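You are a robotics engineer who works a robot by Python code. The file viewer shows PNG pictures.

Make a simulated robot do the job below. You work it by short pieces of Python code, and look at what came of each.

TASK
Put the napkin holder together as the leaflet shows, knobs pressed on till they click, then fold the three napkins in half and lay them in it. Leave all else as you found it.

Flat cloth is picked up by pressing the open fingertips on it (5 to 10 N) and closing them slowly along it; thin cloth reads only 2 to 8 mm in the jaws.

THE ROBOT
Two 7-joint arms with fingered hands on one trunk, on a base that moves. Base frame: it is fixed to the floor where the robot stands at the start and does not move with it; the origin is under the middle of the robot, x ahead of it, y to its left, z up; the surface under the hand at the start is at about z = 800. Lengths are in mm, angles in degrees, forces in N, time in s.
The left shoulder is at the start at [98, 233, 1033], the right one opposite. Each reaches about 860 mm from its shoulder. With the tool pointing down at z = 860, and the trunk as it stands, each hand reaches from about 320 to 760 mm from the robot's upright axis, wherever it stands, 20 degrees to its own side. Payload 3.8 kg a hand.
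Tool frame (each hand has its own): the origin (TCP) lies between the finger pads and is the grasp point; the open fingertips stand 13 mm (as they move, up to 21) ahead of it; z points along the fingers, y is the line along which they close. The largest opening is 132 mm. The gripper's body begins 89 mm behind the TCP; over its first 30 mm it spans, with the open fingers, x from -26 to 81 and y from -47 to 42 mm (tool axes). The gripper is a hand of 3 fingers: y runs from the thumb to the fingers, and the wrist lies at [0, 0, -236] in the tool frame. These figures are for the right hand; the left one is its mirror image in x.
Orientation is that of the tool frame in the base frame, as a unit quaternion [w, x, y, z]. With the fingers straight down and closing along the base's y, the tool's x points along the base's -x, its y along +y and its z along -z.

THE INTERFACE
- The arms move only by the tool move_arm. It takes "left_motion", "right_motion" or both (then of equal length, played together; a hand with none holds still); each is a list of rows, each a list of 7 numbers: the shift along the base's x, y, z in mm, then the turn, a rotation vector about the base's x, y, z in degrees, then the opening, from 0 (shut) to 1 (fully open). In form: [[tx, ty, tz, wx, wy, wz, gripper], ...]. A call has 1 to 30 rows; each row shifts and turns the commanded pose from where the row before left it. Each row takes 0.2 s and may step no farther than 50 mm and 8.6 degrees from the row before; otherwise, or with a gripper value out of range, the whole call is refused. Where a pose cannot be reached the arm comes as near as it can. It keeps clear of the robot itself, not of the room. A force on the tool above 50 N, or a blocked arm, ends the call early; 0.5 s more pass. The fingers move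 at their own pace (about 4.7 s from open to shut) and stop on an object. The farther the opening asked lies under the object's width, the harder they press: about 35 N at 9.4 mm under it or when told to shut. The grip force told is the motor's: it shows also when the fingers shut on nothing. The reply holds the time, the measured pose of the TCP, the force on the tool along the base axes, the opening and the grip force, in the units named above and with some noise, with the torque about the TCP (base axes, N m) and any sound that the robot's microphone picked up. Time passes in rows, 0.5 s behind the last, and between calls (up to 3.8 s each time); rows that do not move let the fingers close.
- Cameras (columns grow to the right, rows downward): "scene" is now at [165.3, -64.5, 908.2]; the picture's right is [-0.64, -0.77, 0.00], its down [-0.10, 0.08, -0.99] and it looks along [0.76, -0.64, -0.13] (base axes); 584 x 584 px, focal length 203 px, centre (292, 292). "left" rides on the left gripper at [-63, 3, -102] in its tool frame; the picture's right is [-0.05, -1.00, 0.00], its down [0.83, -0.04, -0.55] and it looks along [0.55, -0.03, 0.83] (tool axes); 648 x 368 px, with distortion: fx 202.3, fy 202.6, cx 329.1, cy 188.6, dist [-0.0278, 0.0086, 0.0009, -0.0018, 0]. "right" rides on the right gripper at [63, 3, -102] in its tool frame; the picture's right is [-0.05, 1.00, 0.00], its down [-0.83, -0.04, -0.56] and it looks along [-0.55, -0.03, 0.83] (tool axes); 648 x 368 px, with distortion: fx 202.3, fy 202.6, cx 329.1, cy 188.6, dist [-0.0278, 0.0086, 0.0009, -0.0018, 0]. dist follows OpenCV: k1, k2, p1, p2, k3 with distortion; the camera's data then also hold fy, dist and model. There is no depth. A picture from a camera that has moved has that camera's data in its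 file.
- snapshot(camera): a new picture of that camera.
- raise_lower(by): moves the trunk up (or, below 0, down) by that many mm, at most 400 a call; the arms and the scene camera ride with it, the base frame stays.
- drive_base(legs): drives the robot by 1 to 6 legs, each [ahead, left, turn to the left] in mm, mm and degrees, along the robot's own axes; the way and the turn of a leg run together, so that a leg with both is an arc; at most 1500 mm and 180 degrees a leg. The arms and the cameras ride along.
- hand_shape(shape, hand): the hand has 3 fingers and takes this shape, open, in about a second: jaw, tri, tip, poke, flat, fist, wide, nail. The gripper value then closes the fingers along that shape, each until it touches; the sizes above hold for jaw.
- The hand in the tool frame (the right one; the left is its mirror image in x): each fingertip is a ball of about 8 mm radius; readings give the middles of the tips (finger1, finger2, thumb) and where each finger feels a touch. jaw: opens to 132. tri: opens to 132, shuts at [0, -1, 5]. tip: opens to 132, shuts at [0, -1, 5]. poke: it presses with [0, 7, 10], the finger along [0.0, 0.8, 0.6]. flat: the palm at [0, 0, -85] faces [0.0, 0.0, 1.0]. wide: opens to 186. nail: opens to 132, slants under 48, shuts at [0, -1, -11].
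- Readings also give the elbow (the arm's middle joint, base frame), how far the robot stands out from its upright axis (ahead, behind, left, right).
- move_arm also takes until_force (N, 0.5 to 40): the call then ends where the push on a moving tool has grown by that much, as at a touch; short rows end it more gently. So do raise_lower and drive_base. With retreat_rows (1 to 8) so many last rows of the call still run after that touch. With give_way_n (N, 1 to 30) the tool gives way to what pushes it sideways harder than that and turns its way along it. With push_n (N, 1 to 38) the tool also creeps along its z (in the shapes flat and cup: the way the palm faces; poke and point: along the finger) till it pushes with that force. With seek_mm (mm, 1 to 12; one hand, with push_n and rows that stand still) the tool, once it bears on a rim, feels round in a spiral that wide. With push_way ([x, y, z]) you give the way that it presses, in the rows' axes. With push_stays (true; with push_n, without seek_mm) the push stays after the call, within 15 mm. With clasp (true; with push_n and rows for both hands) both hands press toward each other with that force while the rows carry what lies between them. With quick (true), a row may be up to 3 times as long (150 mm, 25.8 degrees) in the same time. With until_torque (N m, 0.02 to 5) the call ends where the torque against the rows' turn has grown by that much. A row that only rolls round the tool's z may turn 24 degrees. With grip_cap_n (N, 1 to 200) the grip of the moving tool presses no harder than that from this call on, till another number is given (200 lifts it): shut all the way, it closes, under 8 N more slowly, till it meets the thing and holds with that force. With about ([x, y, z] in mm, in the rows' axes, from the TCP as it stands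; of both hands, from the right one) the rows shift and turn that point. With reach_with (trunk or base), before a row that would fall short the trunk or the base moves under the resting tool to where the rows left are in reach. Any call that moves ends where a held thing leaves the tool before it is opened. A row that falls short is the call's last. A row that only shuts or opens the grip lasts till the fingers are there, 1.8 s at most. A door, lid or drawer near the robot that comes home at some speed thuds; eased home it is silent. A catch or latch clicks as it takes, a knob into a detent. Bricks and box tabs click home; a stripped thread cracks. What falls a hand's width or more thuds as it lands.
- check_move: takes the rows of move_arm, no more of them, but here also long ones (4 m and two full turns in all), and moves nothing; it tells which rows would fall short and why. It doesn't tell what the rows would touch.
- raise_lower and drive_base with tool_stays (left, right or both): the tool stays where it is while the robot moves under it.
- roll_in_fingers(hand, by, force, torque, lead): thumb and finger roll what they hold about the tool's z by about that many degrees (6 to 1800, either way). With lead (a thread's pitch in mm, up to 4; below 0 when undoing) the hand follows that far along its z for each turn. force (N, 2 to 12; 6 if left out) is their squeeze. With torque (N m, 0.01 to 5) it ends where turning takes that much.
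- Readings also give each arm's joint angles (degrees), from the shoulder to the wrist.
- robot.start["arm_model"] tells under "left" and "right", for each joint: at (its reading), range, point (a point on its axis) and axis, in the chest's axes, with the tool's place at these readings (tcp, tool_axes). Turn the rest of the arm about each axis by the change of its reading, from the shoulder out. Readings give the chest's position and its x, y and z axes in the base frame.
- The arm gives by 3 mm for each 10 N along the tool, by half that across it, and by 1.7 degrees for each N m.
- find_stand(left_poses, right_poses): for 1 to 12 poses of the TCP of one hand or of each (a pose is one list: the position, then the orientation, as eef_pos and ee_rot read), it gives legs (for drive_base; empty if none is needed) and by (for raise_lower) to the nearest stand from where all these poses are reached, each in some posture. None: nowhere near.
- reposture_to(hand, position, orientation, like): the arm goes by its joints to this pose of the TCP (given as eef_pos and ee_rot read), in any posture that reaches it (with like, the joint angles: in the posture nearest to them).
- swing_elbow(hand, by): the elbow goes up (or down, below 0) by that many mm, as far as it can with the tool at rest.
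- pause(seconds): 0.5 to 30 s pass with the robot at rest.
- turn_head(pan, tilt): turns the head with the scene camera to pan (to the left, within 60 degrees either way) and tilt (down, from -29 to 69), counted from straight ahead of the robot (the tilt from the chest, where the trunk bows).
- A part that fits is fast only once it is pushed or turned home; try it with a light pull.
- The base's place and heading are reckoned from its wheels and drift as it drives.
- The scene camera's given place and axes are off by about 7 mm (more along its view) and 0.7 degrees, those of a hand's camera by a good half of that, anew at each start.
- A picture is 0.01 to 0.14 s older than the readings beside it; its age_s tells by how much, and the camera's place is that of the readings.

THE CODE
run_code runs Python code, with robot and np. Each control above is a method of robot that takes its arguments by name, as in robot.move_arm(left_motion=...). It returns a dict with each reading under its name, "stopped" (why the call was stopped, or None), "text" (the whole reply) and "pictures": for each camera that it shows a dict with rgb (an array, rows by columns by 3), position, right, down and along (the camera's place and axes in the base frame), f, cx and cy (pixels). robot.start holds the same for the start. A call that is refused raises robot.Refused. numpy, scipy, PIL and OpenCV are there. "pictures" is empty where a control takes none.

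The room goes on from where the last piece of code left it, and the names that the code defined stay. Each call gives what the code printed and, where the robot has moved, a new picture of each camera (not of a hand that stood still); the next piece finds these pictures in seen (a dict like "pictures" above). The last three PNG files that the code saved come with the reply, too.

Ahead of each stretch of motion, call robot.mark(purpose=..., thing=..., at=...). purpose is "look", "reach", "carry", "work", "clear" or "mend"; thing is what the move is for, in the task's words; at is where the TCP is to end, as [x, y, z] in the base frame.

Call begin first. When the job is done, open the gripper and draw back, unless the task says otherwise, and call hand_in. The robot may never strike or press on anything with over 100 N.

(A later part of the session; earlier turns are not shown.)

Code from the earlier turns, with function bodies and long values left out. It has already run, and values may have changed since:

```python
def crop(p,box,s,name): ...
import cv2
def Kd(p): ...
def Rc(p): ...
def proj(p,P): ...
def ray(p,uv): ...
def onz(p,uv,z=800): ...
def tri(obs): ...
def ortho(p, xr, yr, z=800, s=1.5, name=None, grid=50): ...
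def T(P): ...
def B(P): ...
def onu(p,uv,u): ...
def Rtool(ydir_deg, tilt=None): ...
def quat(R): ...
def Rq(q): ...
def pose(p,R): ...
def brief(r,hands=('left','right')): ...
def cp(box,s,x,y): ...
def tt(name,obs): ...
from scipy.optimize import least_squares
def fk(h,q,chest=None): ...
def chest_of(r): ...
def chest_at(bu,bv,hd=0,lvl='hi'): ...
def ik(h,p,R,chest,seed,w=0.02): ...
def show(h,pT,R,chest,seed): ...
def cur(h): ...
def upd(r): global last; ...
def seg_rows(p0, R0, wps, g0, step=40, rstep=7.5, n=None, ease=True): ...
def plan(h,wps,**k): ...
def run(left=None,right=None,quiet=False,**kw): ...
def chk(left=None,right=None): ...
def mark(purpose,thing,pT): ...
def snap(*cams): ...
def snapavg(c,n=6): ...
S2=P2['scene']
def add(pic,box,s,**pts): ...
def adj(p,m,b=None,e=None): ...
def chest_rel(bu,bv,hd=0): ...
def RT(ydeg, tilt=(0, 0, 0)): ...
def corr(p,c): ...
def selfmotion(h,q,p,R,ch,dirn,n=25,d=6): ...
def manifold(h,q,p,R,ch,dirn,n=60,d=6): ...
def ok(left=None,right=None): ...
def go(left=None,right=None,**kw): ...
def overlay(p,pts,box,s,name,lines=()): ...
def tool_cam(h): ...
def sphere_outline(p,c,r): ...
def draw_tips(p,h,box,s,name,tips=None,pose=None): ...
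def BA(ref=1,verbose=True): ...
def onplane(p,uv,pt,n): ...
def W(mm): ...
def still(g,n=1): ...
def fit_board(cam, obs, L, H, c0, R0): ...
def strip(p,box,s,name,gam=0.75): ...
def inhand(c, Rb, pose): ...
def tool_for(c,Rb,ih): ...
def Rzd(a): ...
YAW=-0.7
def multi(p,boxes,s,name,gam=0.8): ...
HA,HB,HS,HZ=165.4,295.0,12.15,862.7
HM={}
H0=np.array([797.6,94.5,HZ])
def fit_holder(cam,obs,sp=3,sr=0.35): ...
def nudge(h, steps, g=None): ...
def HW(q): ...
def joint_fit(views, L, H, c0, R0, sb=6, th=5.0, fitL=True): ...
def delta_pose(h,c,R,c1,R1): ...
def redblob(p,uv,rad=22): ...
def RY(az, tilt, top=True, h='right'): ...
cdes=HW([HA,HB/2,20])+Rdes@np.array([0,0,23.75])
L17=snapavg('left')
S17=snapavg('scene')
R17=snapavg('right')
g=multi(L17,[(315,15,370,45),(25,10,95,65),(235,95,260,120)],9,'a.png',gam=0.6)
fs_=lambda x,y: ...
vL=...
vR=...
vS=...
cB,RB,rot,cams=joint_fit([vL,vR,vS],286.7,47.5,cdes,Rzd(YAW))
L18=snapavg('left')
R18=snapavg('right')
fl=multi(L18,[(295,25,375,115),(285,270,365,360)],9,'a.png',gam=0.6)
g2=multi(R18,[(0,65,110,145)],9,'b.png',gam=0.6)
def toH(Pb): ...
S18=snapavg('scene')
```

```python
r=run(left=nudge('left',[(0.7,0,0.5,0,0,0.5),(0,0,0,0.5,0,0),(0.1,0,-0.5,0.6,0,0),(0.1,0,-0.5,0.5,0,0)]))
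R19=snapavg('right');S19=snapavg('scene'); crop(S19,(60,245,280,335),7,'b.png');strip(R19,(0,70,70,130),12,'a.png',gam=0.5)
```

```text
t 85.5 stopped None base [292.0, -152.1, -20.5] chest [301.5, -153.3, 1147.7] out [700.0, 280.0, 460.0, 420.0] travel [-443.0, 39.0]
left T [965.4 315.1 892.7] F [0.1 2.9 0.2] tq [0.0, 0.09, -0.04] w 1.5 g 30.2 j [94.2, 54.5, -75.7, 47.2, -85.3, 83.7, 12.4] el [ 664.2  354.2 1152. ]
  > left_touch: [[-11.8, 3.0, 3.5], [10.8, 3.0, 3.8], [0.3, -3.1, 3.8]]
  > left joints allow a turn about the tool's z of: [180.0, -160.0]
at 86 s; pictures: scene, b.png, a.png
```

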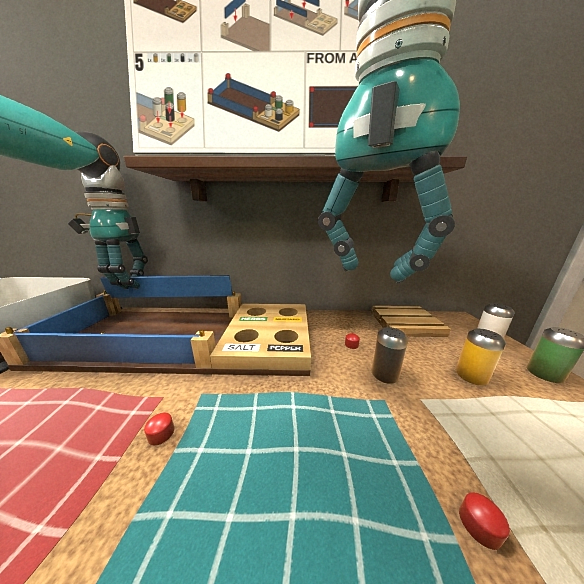

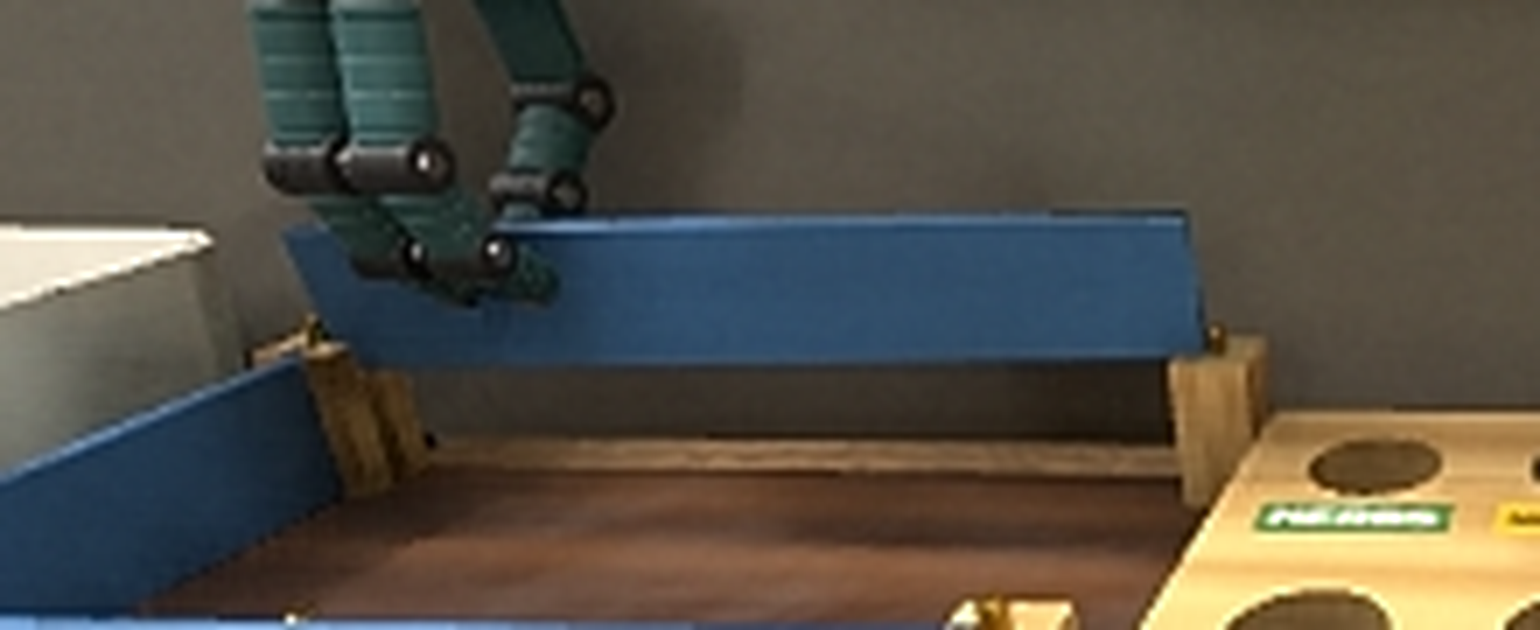

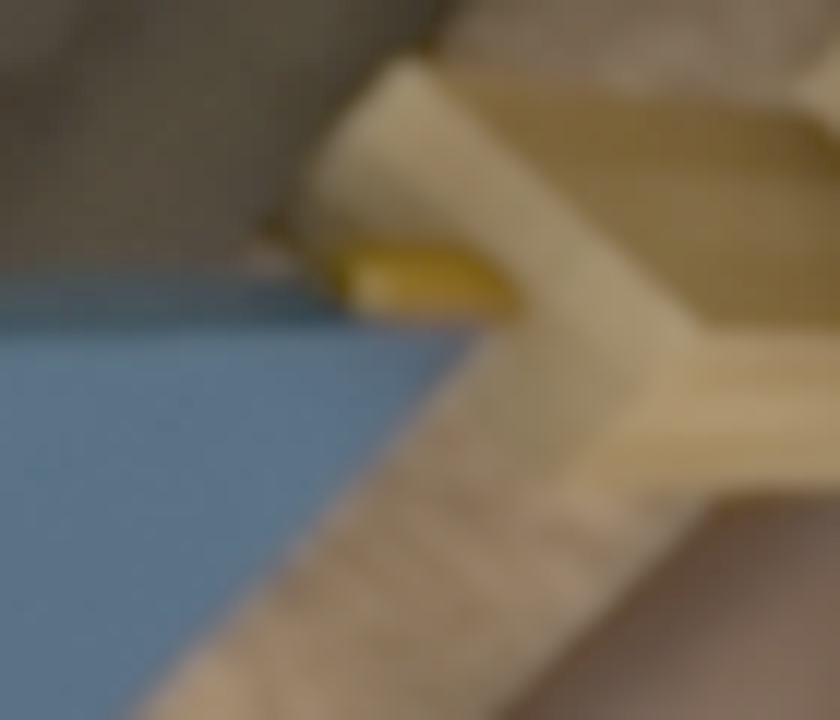

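```python
r=run(left=nudge('left',[(0,0.8,0.3),(0,0.7,0.2),(0,0,0,0.4,0,0),(0,0,-0.5,0.4,0,0),(0,0,-0.5,0.3,0,0)]))
L20=snapavg('left');R20=snapavg('right');S20=snapavg('scene'); crop(S20,(60,245,280,335),7,'b.png');strip(R20,(0,70,70,130),12,'a.png',gam=0.5)
fl=multi(L20,[(295,25,375,115),(285,270,365,360)],9,'c.png',gam=0.6)
```

```text
t 86.8 stopped None base [292.0, -152.1, -20.5] chest [301.4, -153.7, 1147.7] out [700.0, 280.0, 460.0, 420.0] travel [-443.0, 39.0]
left T [965.3 315.6 891.6] F [-0.2 -0.8 -0.4] tq [-0.01, 0.03, -0.06] w 1.5 g 30.3 j [94.5, 54.3, -76.4, 47.8, -86.3, 83.8, 13.5] el [ 665.6  353.7 1153.1]
  > left_touch: [[-11.4, 3.3, 4.5], [11.8, 3.3, 4.7], [-0.2, -3.1, 4.3]]
  > left joints allow a turn about the tool's z of: [180.0, -160.0]
at 87 s; pictures: scene, b.png, a.png, c.png
```

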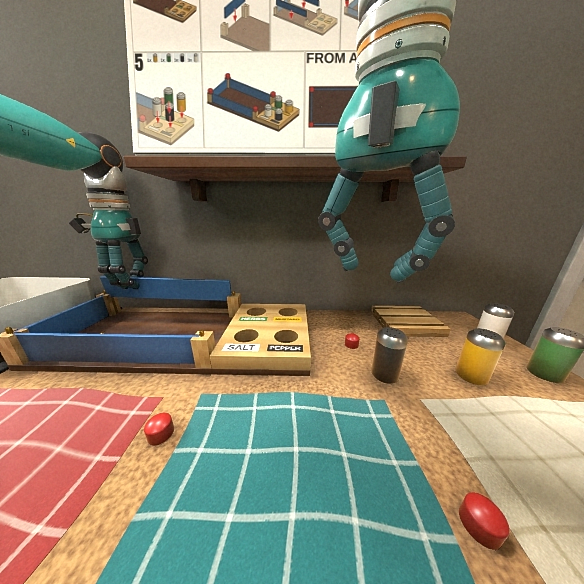

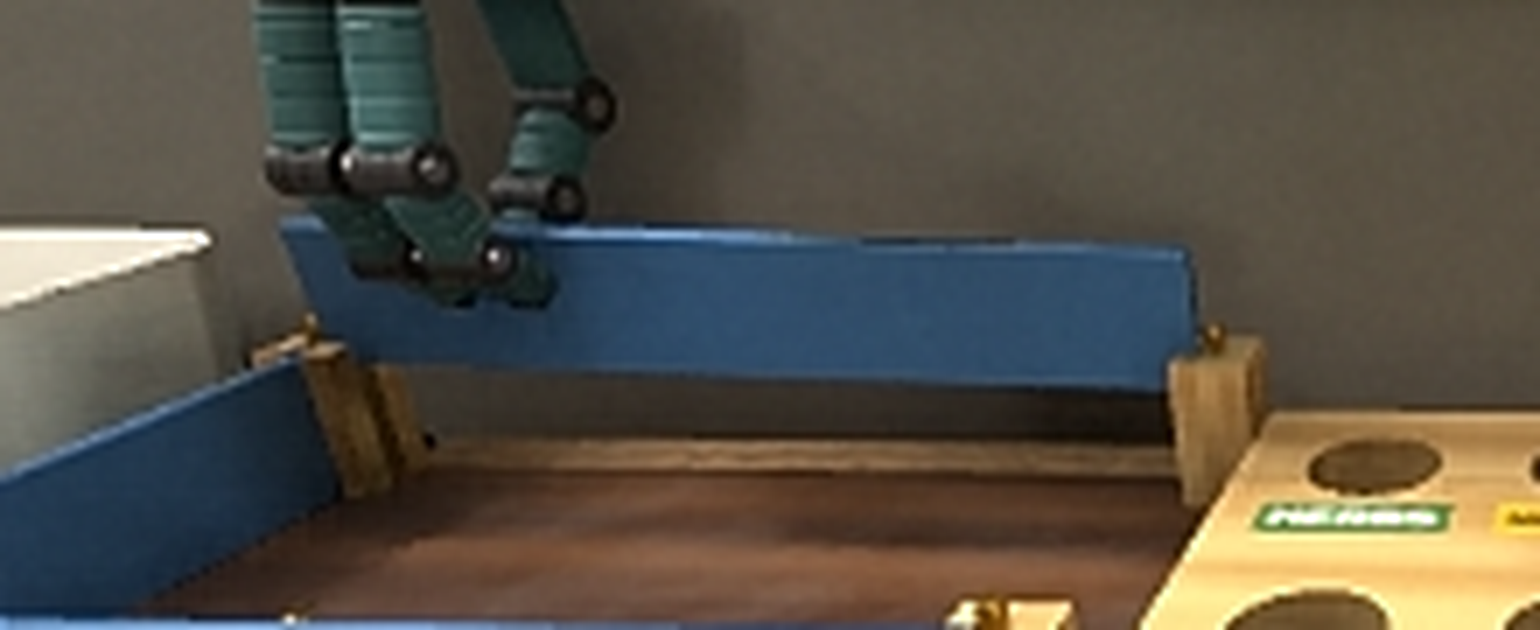

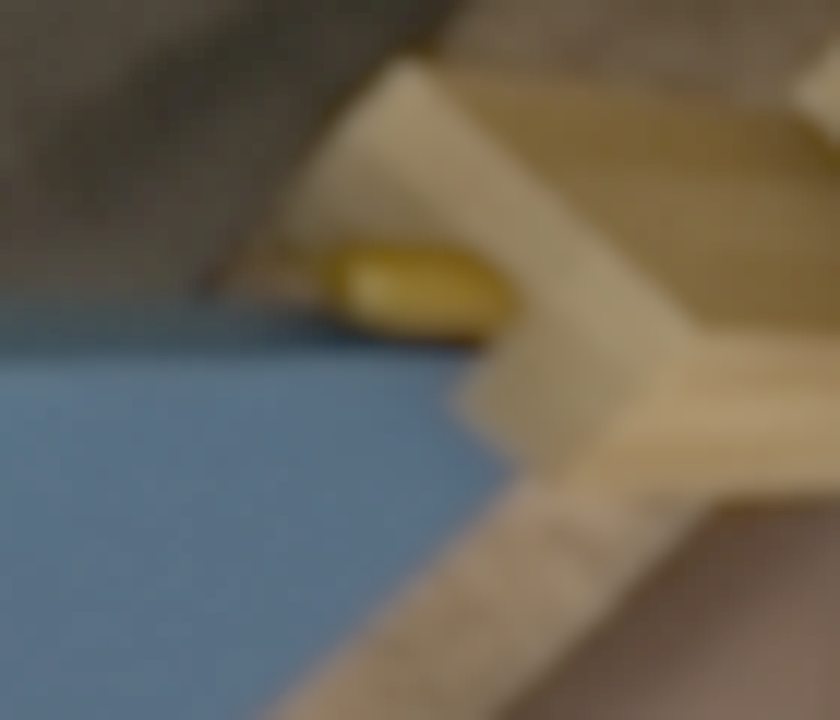

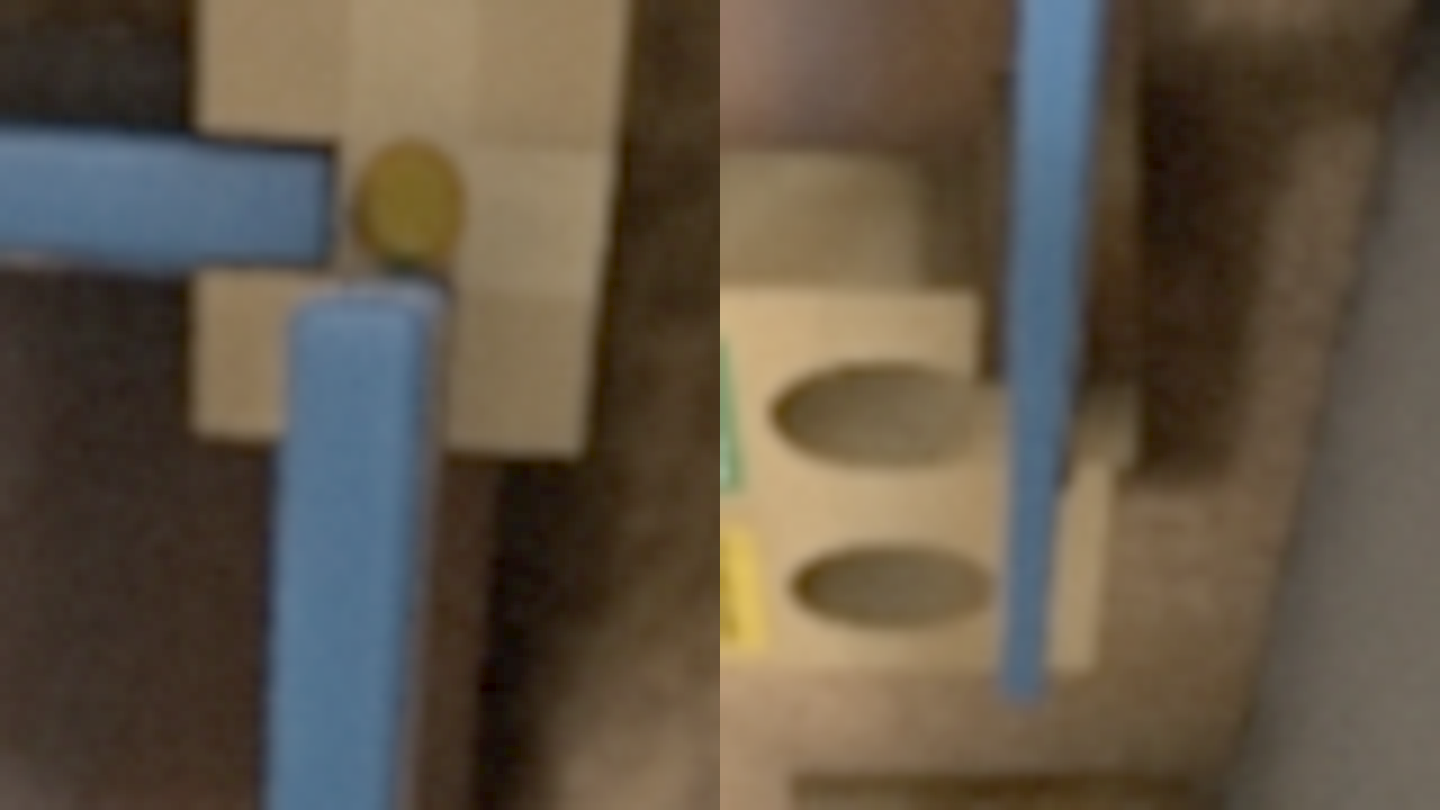

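```python
r=run(left=nudge('left',[(0.3,0,-4,-0.5,0,-0.15),(0.4,0,-4,-0.5,0,-0.1),(0.4,0,-5),(0.3,0,-5),(0.2,0,-5)]+[(0,0,-5)]*3+[(0,0,-4)]*3),until_force=4)
S21=snapavg('scene'); crop(S21,(60,255,280,345),7,'b.png')
```

```text
t 89.4 stopped stopped in row 11 (left hand): the force on the tool changed by as much as was asked; the commanded pose now lies on the row's line, as far along as the tool got base [292.0, -152.1, -20.5] chest [301.3, -153.6, 1147.6] out [700.0, 280.0, 450.0, 420.0] travel [-443.0, 39.0]
left T [967.3 316.2 850.1] F [0.8 0.1 0.9] tq [0.0, 0.07, -0.02] w 1.5 g 30.0 j [91.1, 51.5, -76.3, 43.7, -86.3, 80.0, 11.1] el [ 668.7  345.3 1130.2]
  > left_touch: [[-12.2, 1.9, 4.6], [12.1, 2.1, 3.8], [0.7, -3.9, 4.1]]
  > left joints allow a turn about the tool's z of: [180.0, -160.0]
  > stopped in row 11 (left hand): the force on the tool changed by as much as was asked; the commanded pose now lies on the row's line, as far along as the tool got
at 89 s; pictures: scene, left, b.png
```

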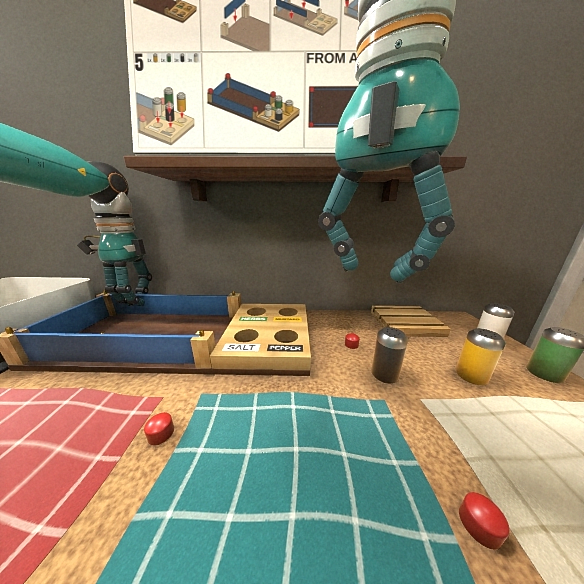

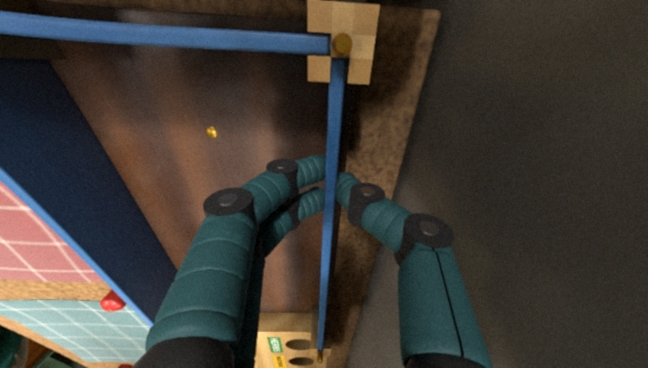

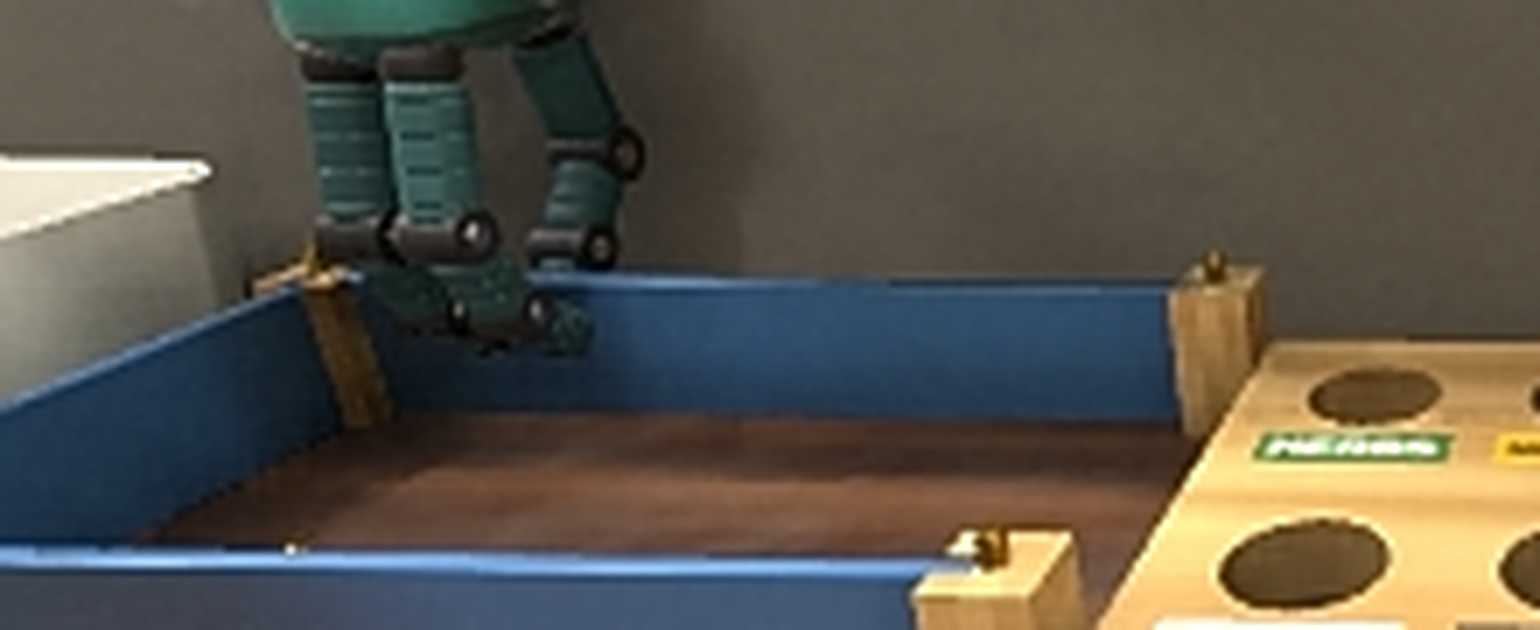

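```python
mark('clear','side board',[955,316,890])
r=run(left=still(W(11),2),quiet=True)
Rn=RT(200)
mark('reach','knob',[693,108,816])
rows=plan('left',[([965,316,880],None,W(11)),([930,316,915],None,W(14))],n=3)
rows+=seg_rows(B([930,316,915]),cur('left')[1],[(B([790,260,925]),Rn,W(38)),(B([705,125,900]),Rn,W(38)),(B([694,110,862]),Rn,W(38))],W(14),n=11)
r=go(left=rows)
L22=snapavg('left');S22=snapavg('scene')
strip(L22,(250,90,410,240),7,'a.png'); multi(S22,[(135,400,185,455),(450,480,520,560)],10,'b.png')
```

```text
t 94.0 stopped None base [292.0, -152.1, -20.5] chest [301.5, -153.5, 1147.9] out [490.0, 280.0, 510.0, 420.0] travel [-443.0, 39.0]
left T [693.7 110.4 862.2] F [0.3 0.2 0.2] tq [-0.02, 0.06, 0.0] w 37.6 g 0.2 j [90.8, 63.5, -78.9, 127.3, -96.9, 79.8, 103.1] el [ 634.7  398.8 1154. ]
  > left joints allow a turn about the tool's z of: [270.0, -70.0]
at 94 s; pictures: scene, left, a.png, b.png
```

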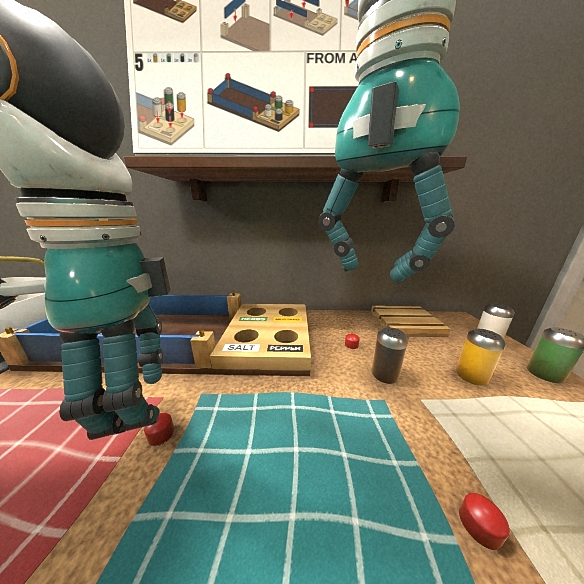

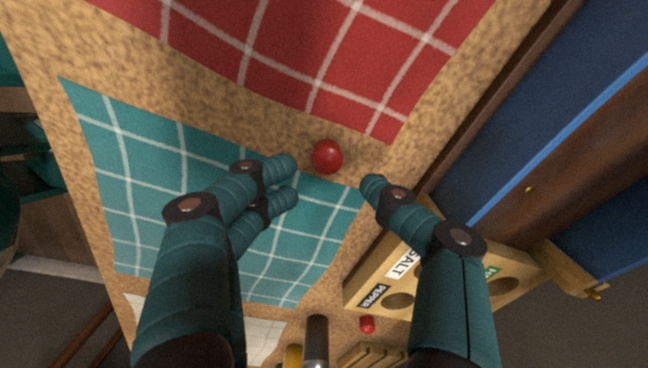

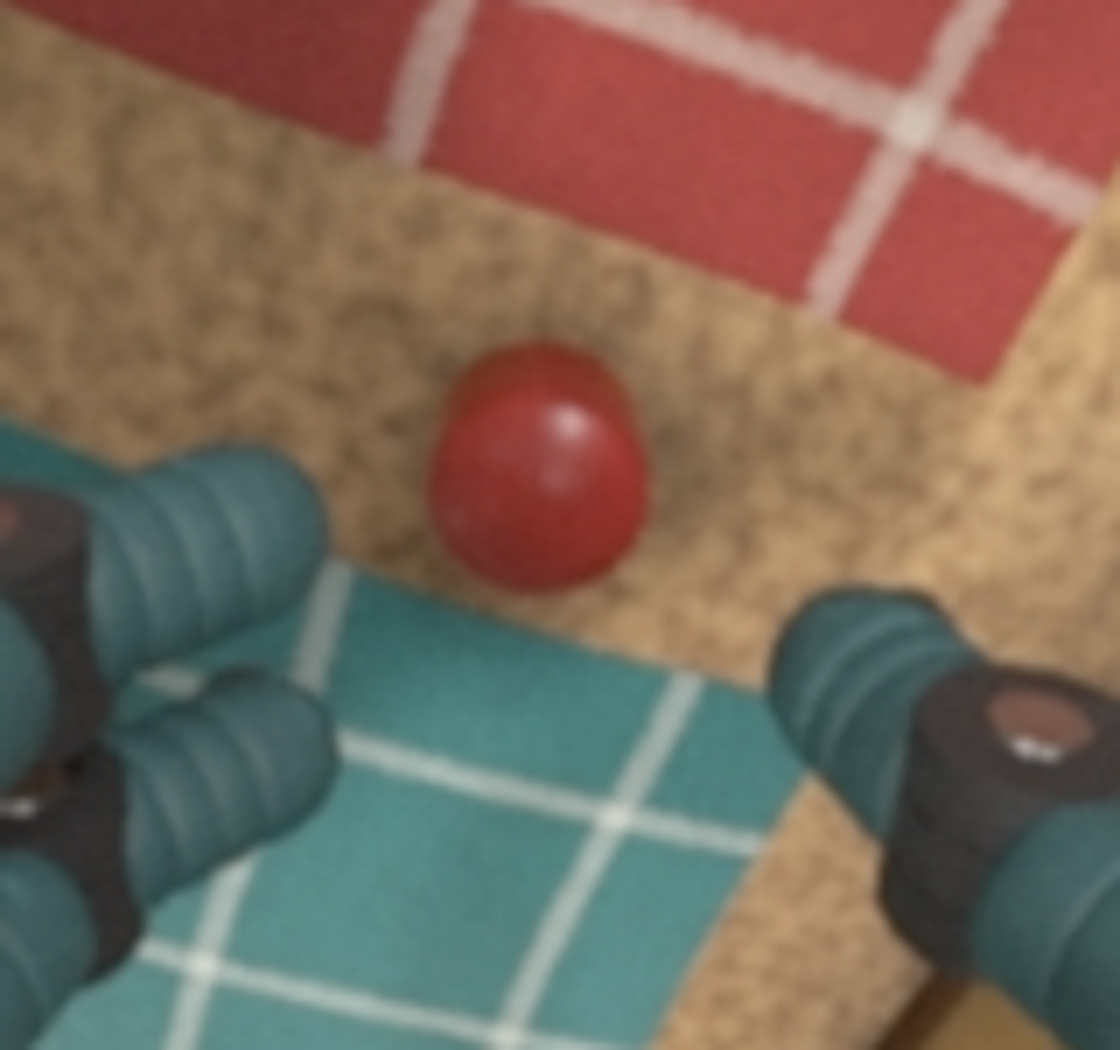

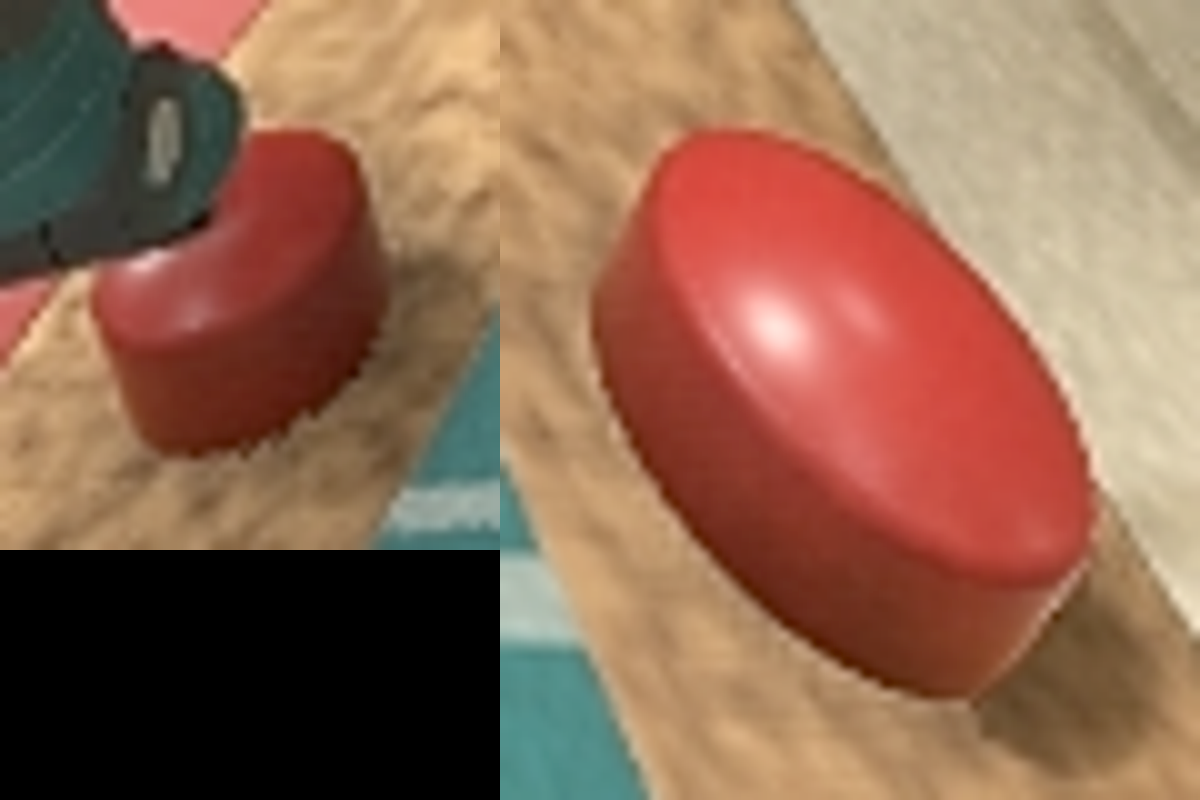

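```python
from scipy import ndimage as ni
def red_outline(p,uv,rad=32,s=4,thr=None):
    x0,y0=max(int(uv[0])-rad,0),max(int(uv[1])-rad,0); im=p['rgb'][y0:y0+2*rad,x0:x0+2*rad].astype(np.float32)
    im=cv2.resize(im,None,fx=s,fy=s,interpolation=cv2.INTER_CUBIC)
    v=ni.gaussian_filter((im[...,0]-im[...,1])/(im[...,0]+im[...,1]+8),s*.4)
    m=ni.binary_fill_holes(v>(thr or 0.33));lab,n=ni.label(m);k=lab[int((uv[1]-y0)*s),int((uv[0]-x0)*s)]
    c_=max(cv2.findContours((lab==k).astype(np.uint8),cv2.RETR_EXTERNAL,cv2.CHAIN_APPROX_NONE)[0],key=len)[:,0,:]
    return (c_+.5)/s-.5+[x0,y0]
ANG=np.linspace(0,2*np.pi,24,endpoint=False);DIRS=np.c_[np.cos(ANG),np.sin(ANG)]
def knob_pts(r,h,d):
    a=np.linspace(0,2*np.pi,48,endpoint=False);o=[]
    for rr,z in [(r,0),(r,h)]+[(r*np.cos(t),h+d*np.sin(t)) for t in np.linspace(0.2,1.5,6)]: o.append(np.c_[rr*np.cos(a),rr*np.sin(a),np.full(48,z)])
    return np.concatenate(o)
def supp(uv): return (uv@DIRS.T).max(0)
ol2=red_outline(S22,(485,520),45);ol3=red_outline(L22,(327,157));ol3s=red_outline(S2,(159,428))
def f(x):
    kp=knob_pts(*x[:3])
    return np.r_[supp(proj(corr(S22,'scene'),B(kp+[x[3],x[4],x[7]])))-supp(ol2),supp(proj(corr(L22,'left'),B(kp+[x[5],x[6],x[7]])))-supp(ol3),supp(proj(corr(S2,'scene'),B(kp+[x[8],x[9],x[7]])))-supp(ol3s),(x[7]-800.5)*2]
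s=least_squares(f,[12,14,5,623,-190,693,108,800,693,108]);print(s.x.round(1),np.abs(s.fun).max().round(2))
```

```text
[  12.5   16.2    2.2  622.7 -189.2  693.6  106.3  800.5  691.9  106.6] 0.75
at 94 s; pictures: none, as the robot has not moved
```

```python
KP=knob_pts(12.5,16,2.5)
def fit_knob(cam,ol,c0,z=None):
    f=lambda x:supp(proj(cam,B(KP+[x[0],x[1],x[2] if z is None else z])))-supp(ol)
    s=least_squares(f,np.array(c0,float),loss='soft_l1',f_scale=.5);x=s.x.copy()
    if z is not None:x[2]=z
    print('knob',x.round(1),np.abs(s.fun).max().round(2));return x
tg=np.array([693.6,106.3,815.5])-T(Rn@np.array([0,1.35,0])*100)/100
r=go(left=plan('left',[(tg+[0,0,18],Rn,W(33)),(tg,Rn,W(33))],step=16))
r=run(left=still(0,4),grip_cap_n=30); print(r['left_fingertips'])
```

```text
t 95.2 stopped None base [292.0, -152.1, -20.5] chest [301.3, -153.5, 1147.9] out [490.0, 280.0, 500.0, 420.0] travel [-443.0, 39.0]
left T [694.6 106.5 814.8] F [ 0.2 -0.   0.3] tq [0.02, 0.05, -0.02] w 32.1 g 0.1 j [85.9, 59.9, -81.6, 123.8, -103.1, 77.1, 103.9] el [ 638.5  391.5 1123.8]
  > left joints allow a turn about the tool's z of: [280.0, -70.0]
t 97.0 stopped None base [292.0, -152.1, -20.5] chest [301.3, -153.5, 1147.9] out [490.0, 280.0, 500.0, 420.0] travel [-443.0, 39.0]
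left T [694.8 106.7 815.3] F [ 0.1 -0.1  0.2] tq [0.0, 0.04, -0.01] w 18.4 g 30.1 j [85.9, 60.0, -81.5, 123.9, -103.1, 77.2, 104.0] el [ 638.5  391.5 1123.8]
  > left_mean force: [0.08, -0.02, 0.3]
  > left_touch: [[-8.6, 11.3, 3.4], [7.8, 11.0, 3.0], [-0.3, -10.7, 3.0]]
  > right_mean force: [-0.3, -0.59, 0.18]
  > left joints allow a turn about the tool's z of: [280.0, -70.0]
[[-11.7, 14.8, 4.4], [12.2, 14.1, 4.3], [-0.3, -16.8, 2.8]]
at 97 s; pictures: scene, left
```

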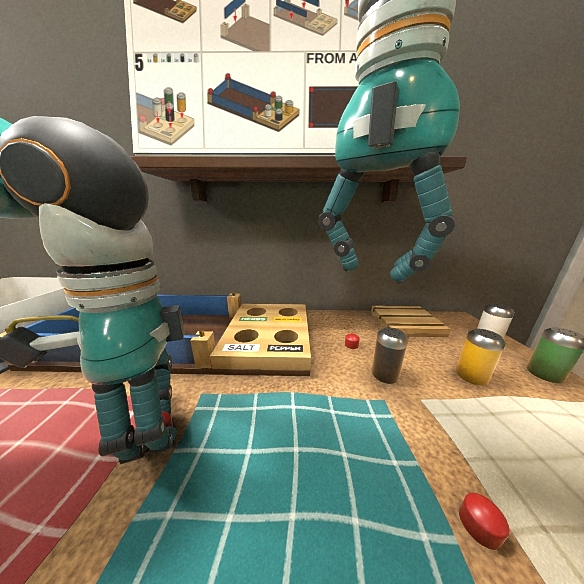

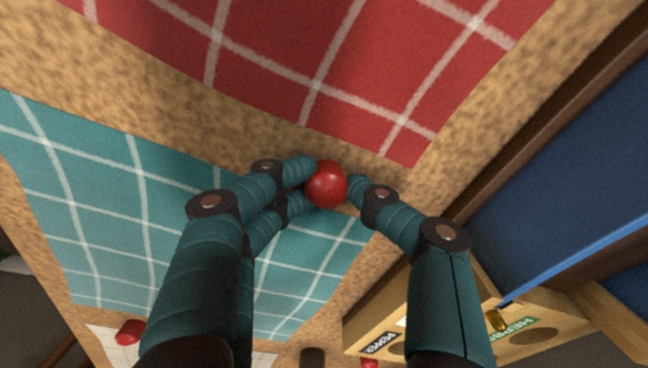

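```python
Rbl=RT(225)
mark('carry','knob',[967,388,899])
r=go(left=plan('left',[([697,112,855],Rn,0),([735,200,908],Rn,0),([860,345,915],Rbl,0),([960,385,908],Rbl,0),([967,388,899],Rbl,0)],step=40))
L23=snapavg('left');S23=snapavg('scene')
fl=multi(L23,[(270,120,390,230)],11,'a.png',gam=0.7);crop(S23,(60,255,160,335),12,'b.png')
```

```text
t 100.1 stopped None base [292.0, -152.1, -20.5] chest [301.4, -153.5, 1147.7] out [690.0, 280.0, 500.0, 420.0] travel [-443.0, 39.0]
left T [966.7 388.  899.1] F [ 0.  -0.3 -0.3] tq [0.05, 0.0, -0.01] w 18.4 g 30.1 j [94.9, 52.3, -76.3, 29.1, -84.2, 86.1, 41.3] el [ 670.3  343.6 1151. ]
  > left_touch: [[-8.6, 11.1, 2.6], [8.1, 11.4, 2.7], [0.3, -10.5, 2.9]]
  > left joints allow a turn about the tool's z of: [210.0, -130.0]
at 100 s; pictures: scene, left, a.png, b.png
```

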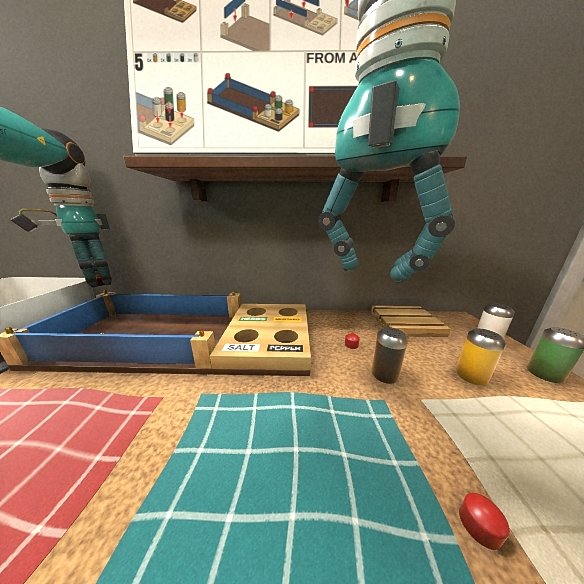

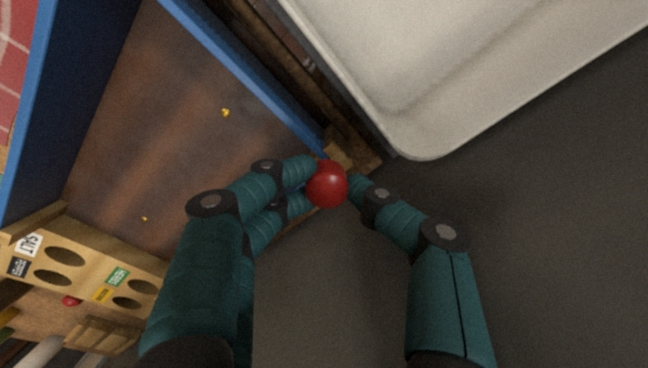

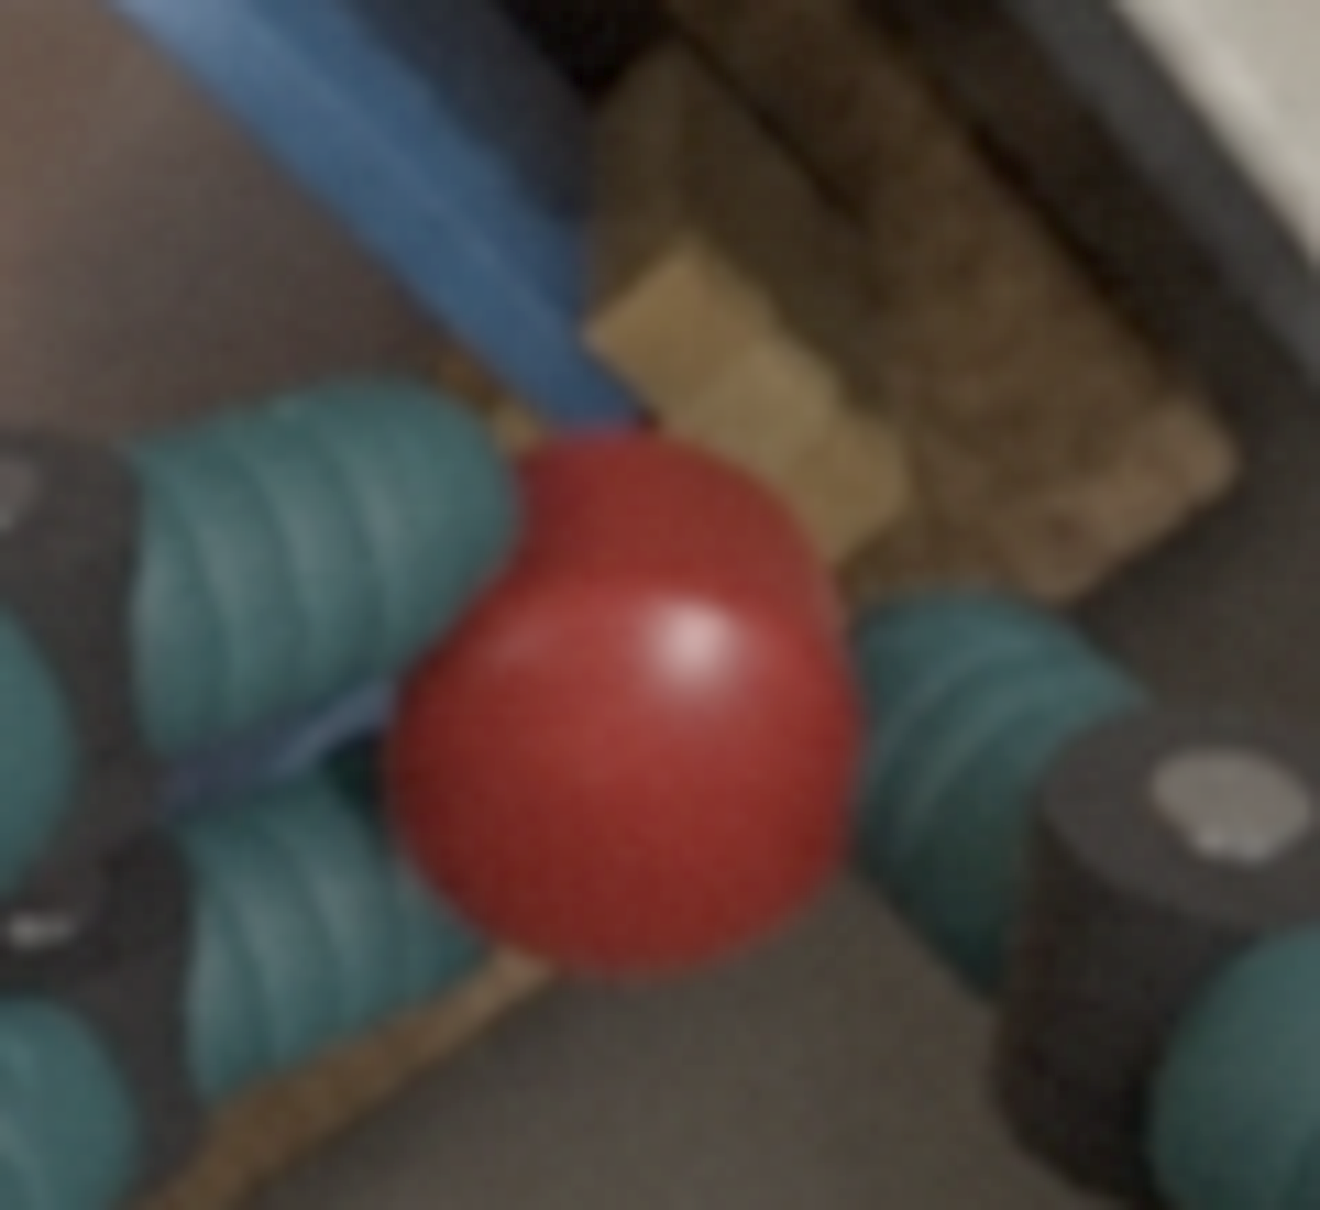

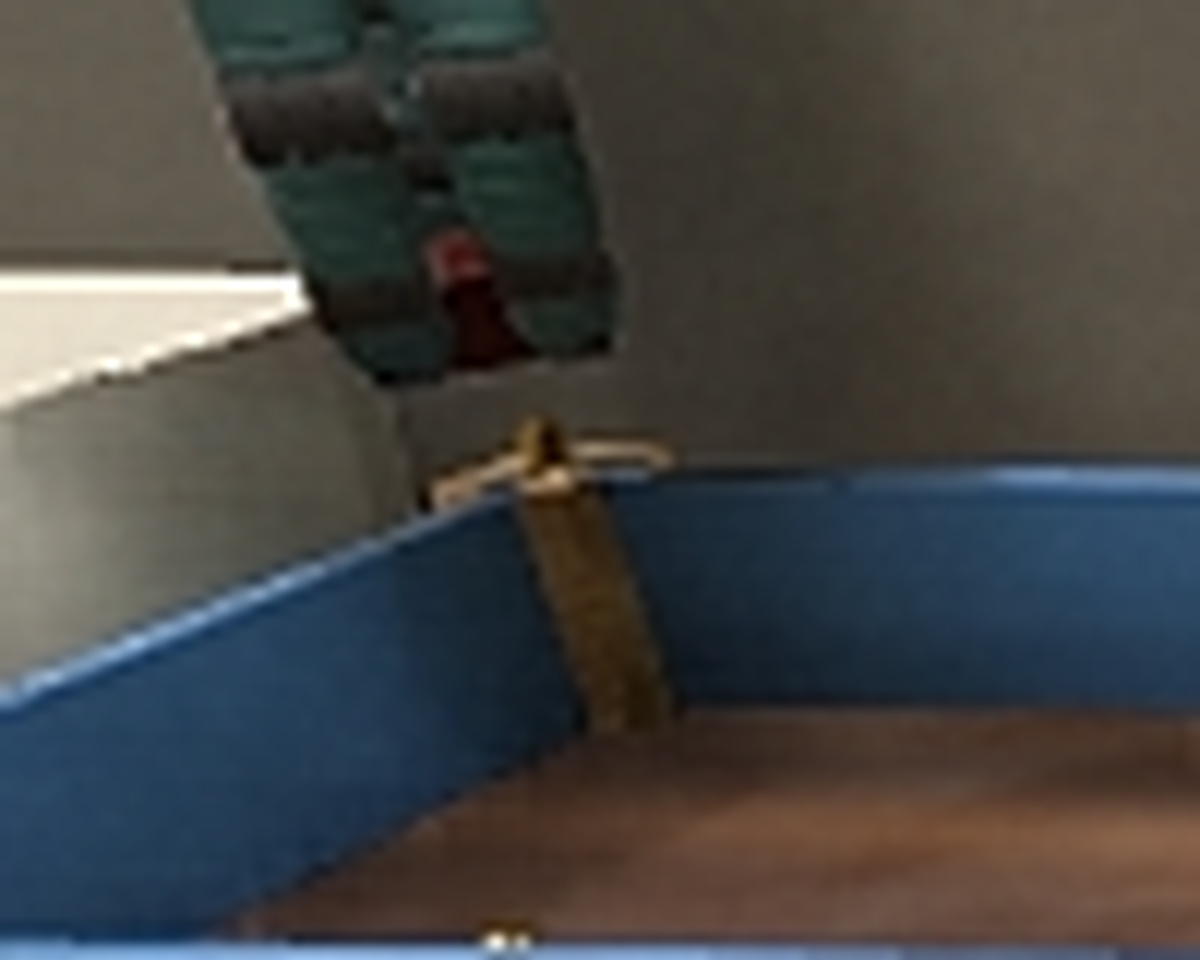

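```python
HM['BL_s']=np.array([HA-HS,HB+3.4,0]);HM['BL_base_fl']=np.array([HA-HS,HB+HS,810.8-HZ])
def blob(p,uv,rad=7):
    x0,y0=int(uv[0])-rad,int(uv[1])-rad; im=p['rgb'][y0:y0+2*rad+1,x0:x0+2*rad+1].astype(float); v=im[...,0]+im[...,1]-2*im[...,2]; v=np.clip(v-np.median(v)-0.3*(v.max()-np.median(v)),0,None)
    cy,cx=ni.center_of_mass(v); return (x0+cx,y0+cy)
c23=corr(L23,'left')
hf,hR=fit_holder(c23,dict(BL_fl=fl(692,235),BL_bl=fl(915,470),BL_s=fl(582,332),BL_base_fl=fl(682,38),screwL=blob(L23,(225,112)),screwR=blob(L23,(145,218),5)))
print('post',hf(HM['BL']).round(1))
ol=red_outline(L23,(327,185),thr=0.27)
k=fit_knob(c23,ol,[966,388,884]); k2_=fit_knob(c23,ol,[966,388,884],z=884.3)
print(T(cur('left')[0]))
```

```text
holder fit [ 1.6   1.   -4.1  -0.61 -0.29  0.23] {'BL_fl': [-0.7, 0.5], 'BL_bl': [0.2, 1.3], 'BL_s': [0.5, -0.6], 'BL_base_fl': [-0.7, -1.2], 'screwL': [0.7, -0.5], 'screwR': [0.0, 0.3]}
post [969.1 387.2 859.4]
knob [964.  388.2 887.8] 2.98
knob [965.8 386.7 884.3] 2.38
[966.7 388.  899.1]
at 100 s; pictures: none, as the robot has not moved
```

```python
mark('work','knob',[969.8,388.9,877])
r=run(left=nudge('left',[(3.1,0.9,-5),(0,0,-4),(0,0,-3),(0,0,-3),(0,0,-3),(0,0,-3),(0,0,-3)]),until_force=4,grip_cap_n=200)
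```

```text
t 102.3 stopped stopped in row 7 (left hand): the force on the tool changed by as much as was asked; the commanded pose now lies on the row's line, as far along as the tool got base [292.0, -152.1, -20.5] chest [301.7, -153.5, 1147.7] out [700.0, 280.0, 500.0, 420.0] travel [-443.0, 38.0]
left T [970.9 388.7 876.5] F [2.7 0.3 1.4] tq [-0.03, 0.0, 0.0] w 18.8 g 35.0 j [93.6, 48.9, -76.3, 23.5, -84.2, 84.2, 38.5] el [ 676.8  329.1 1138.1]
  > left_touch: [[-9.2, 12.0, 3.0], [7.6, 11.1, 2.9], [0.6, -11.1, 3.4]]
  > left joints allow a turn about the tool's z of: [210.0, -130.0]
  > stopped in row 7 (left hand): the force on the tool changed by as much as was asked; the commanded pose now lies on the row's line, as far along as the tool got
at 102 s; pictures: scene, left
```

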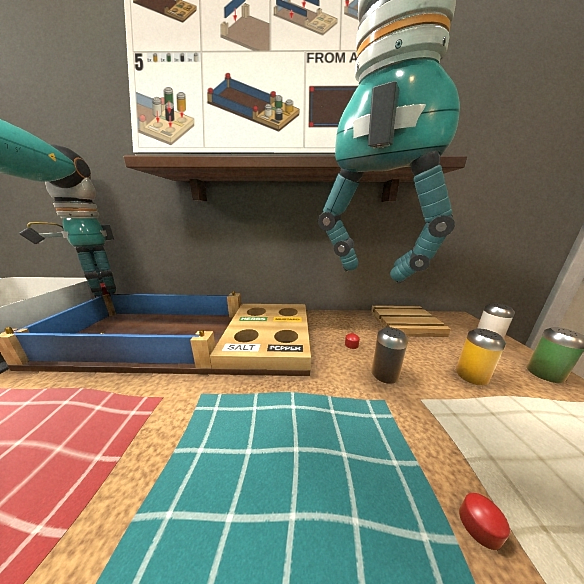

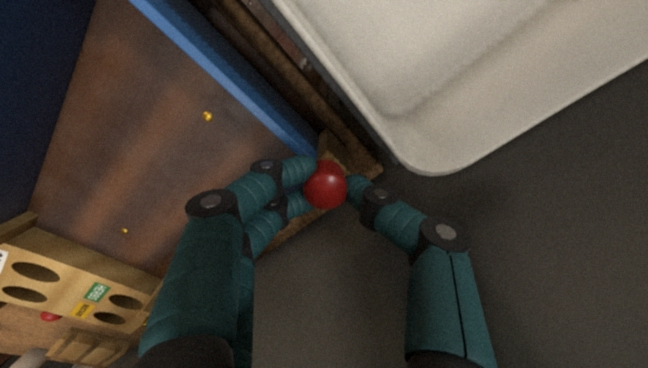

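```python
r=run(left=nudge('left',[(0.6,0,-1)]+[(0,0,0)]*6),push_n=22); print(r['left_fingertips'])
```

```text
t 103.9 stopped None base [292.0, -152.1, -20.5] chest [299.6, -154.1, 1147.6] out [700.0, 280.0, 500.0, 420.0] travel [-443.0, 38.0]
left T [970.3 387.5 873.3] F [ 0.2  0.2 21.6] tq [-0.03, 0.2, -0.02] w 19.6 g 35.8 j [93.4, 47.5, -76.1, 20.6, -84.1, 84.0, 37.1] el [ 679.2  322.5 1134. ]
  > left_mean force: [0.32, 0.22, 18.94]
  > left_touch: [[-9.2, 10.6, 4.7], [8.2, 9.6, 4.9], [0.2, -10.8, 3.4]]
  > right_mean force: [-0.18, -0.6, 0.32]
  > left joints allow a turn about the tool's z of: [210.0, -140.0]
[[-12.0, 14.0, 2.8], [12.5, 11.4, 2.6], [0.1, -16.1, 2.2]]
at 104 s; pictures: scene, left
```

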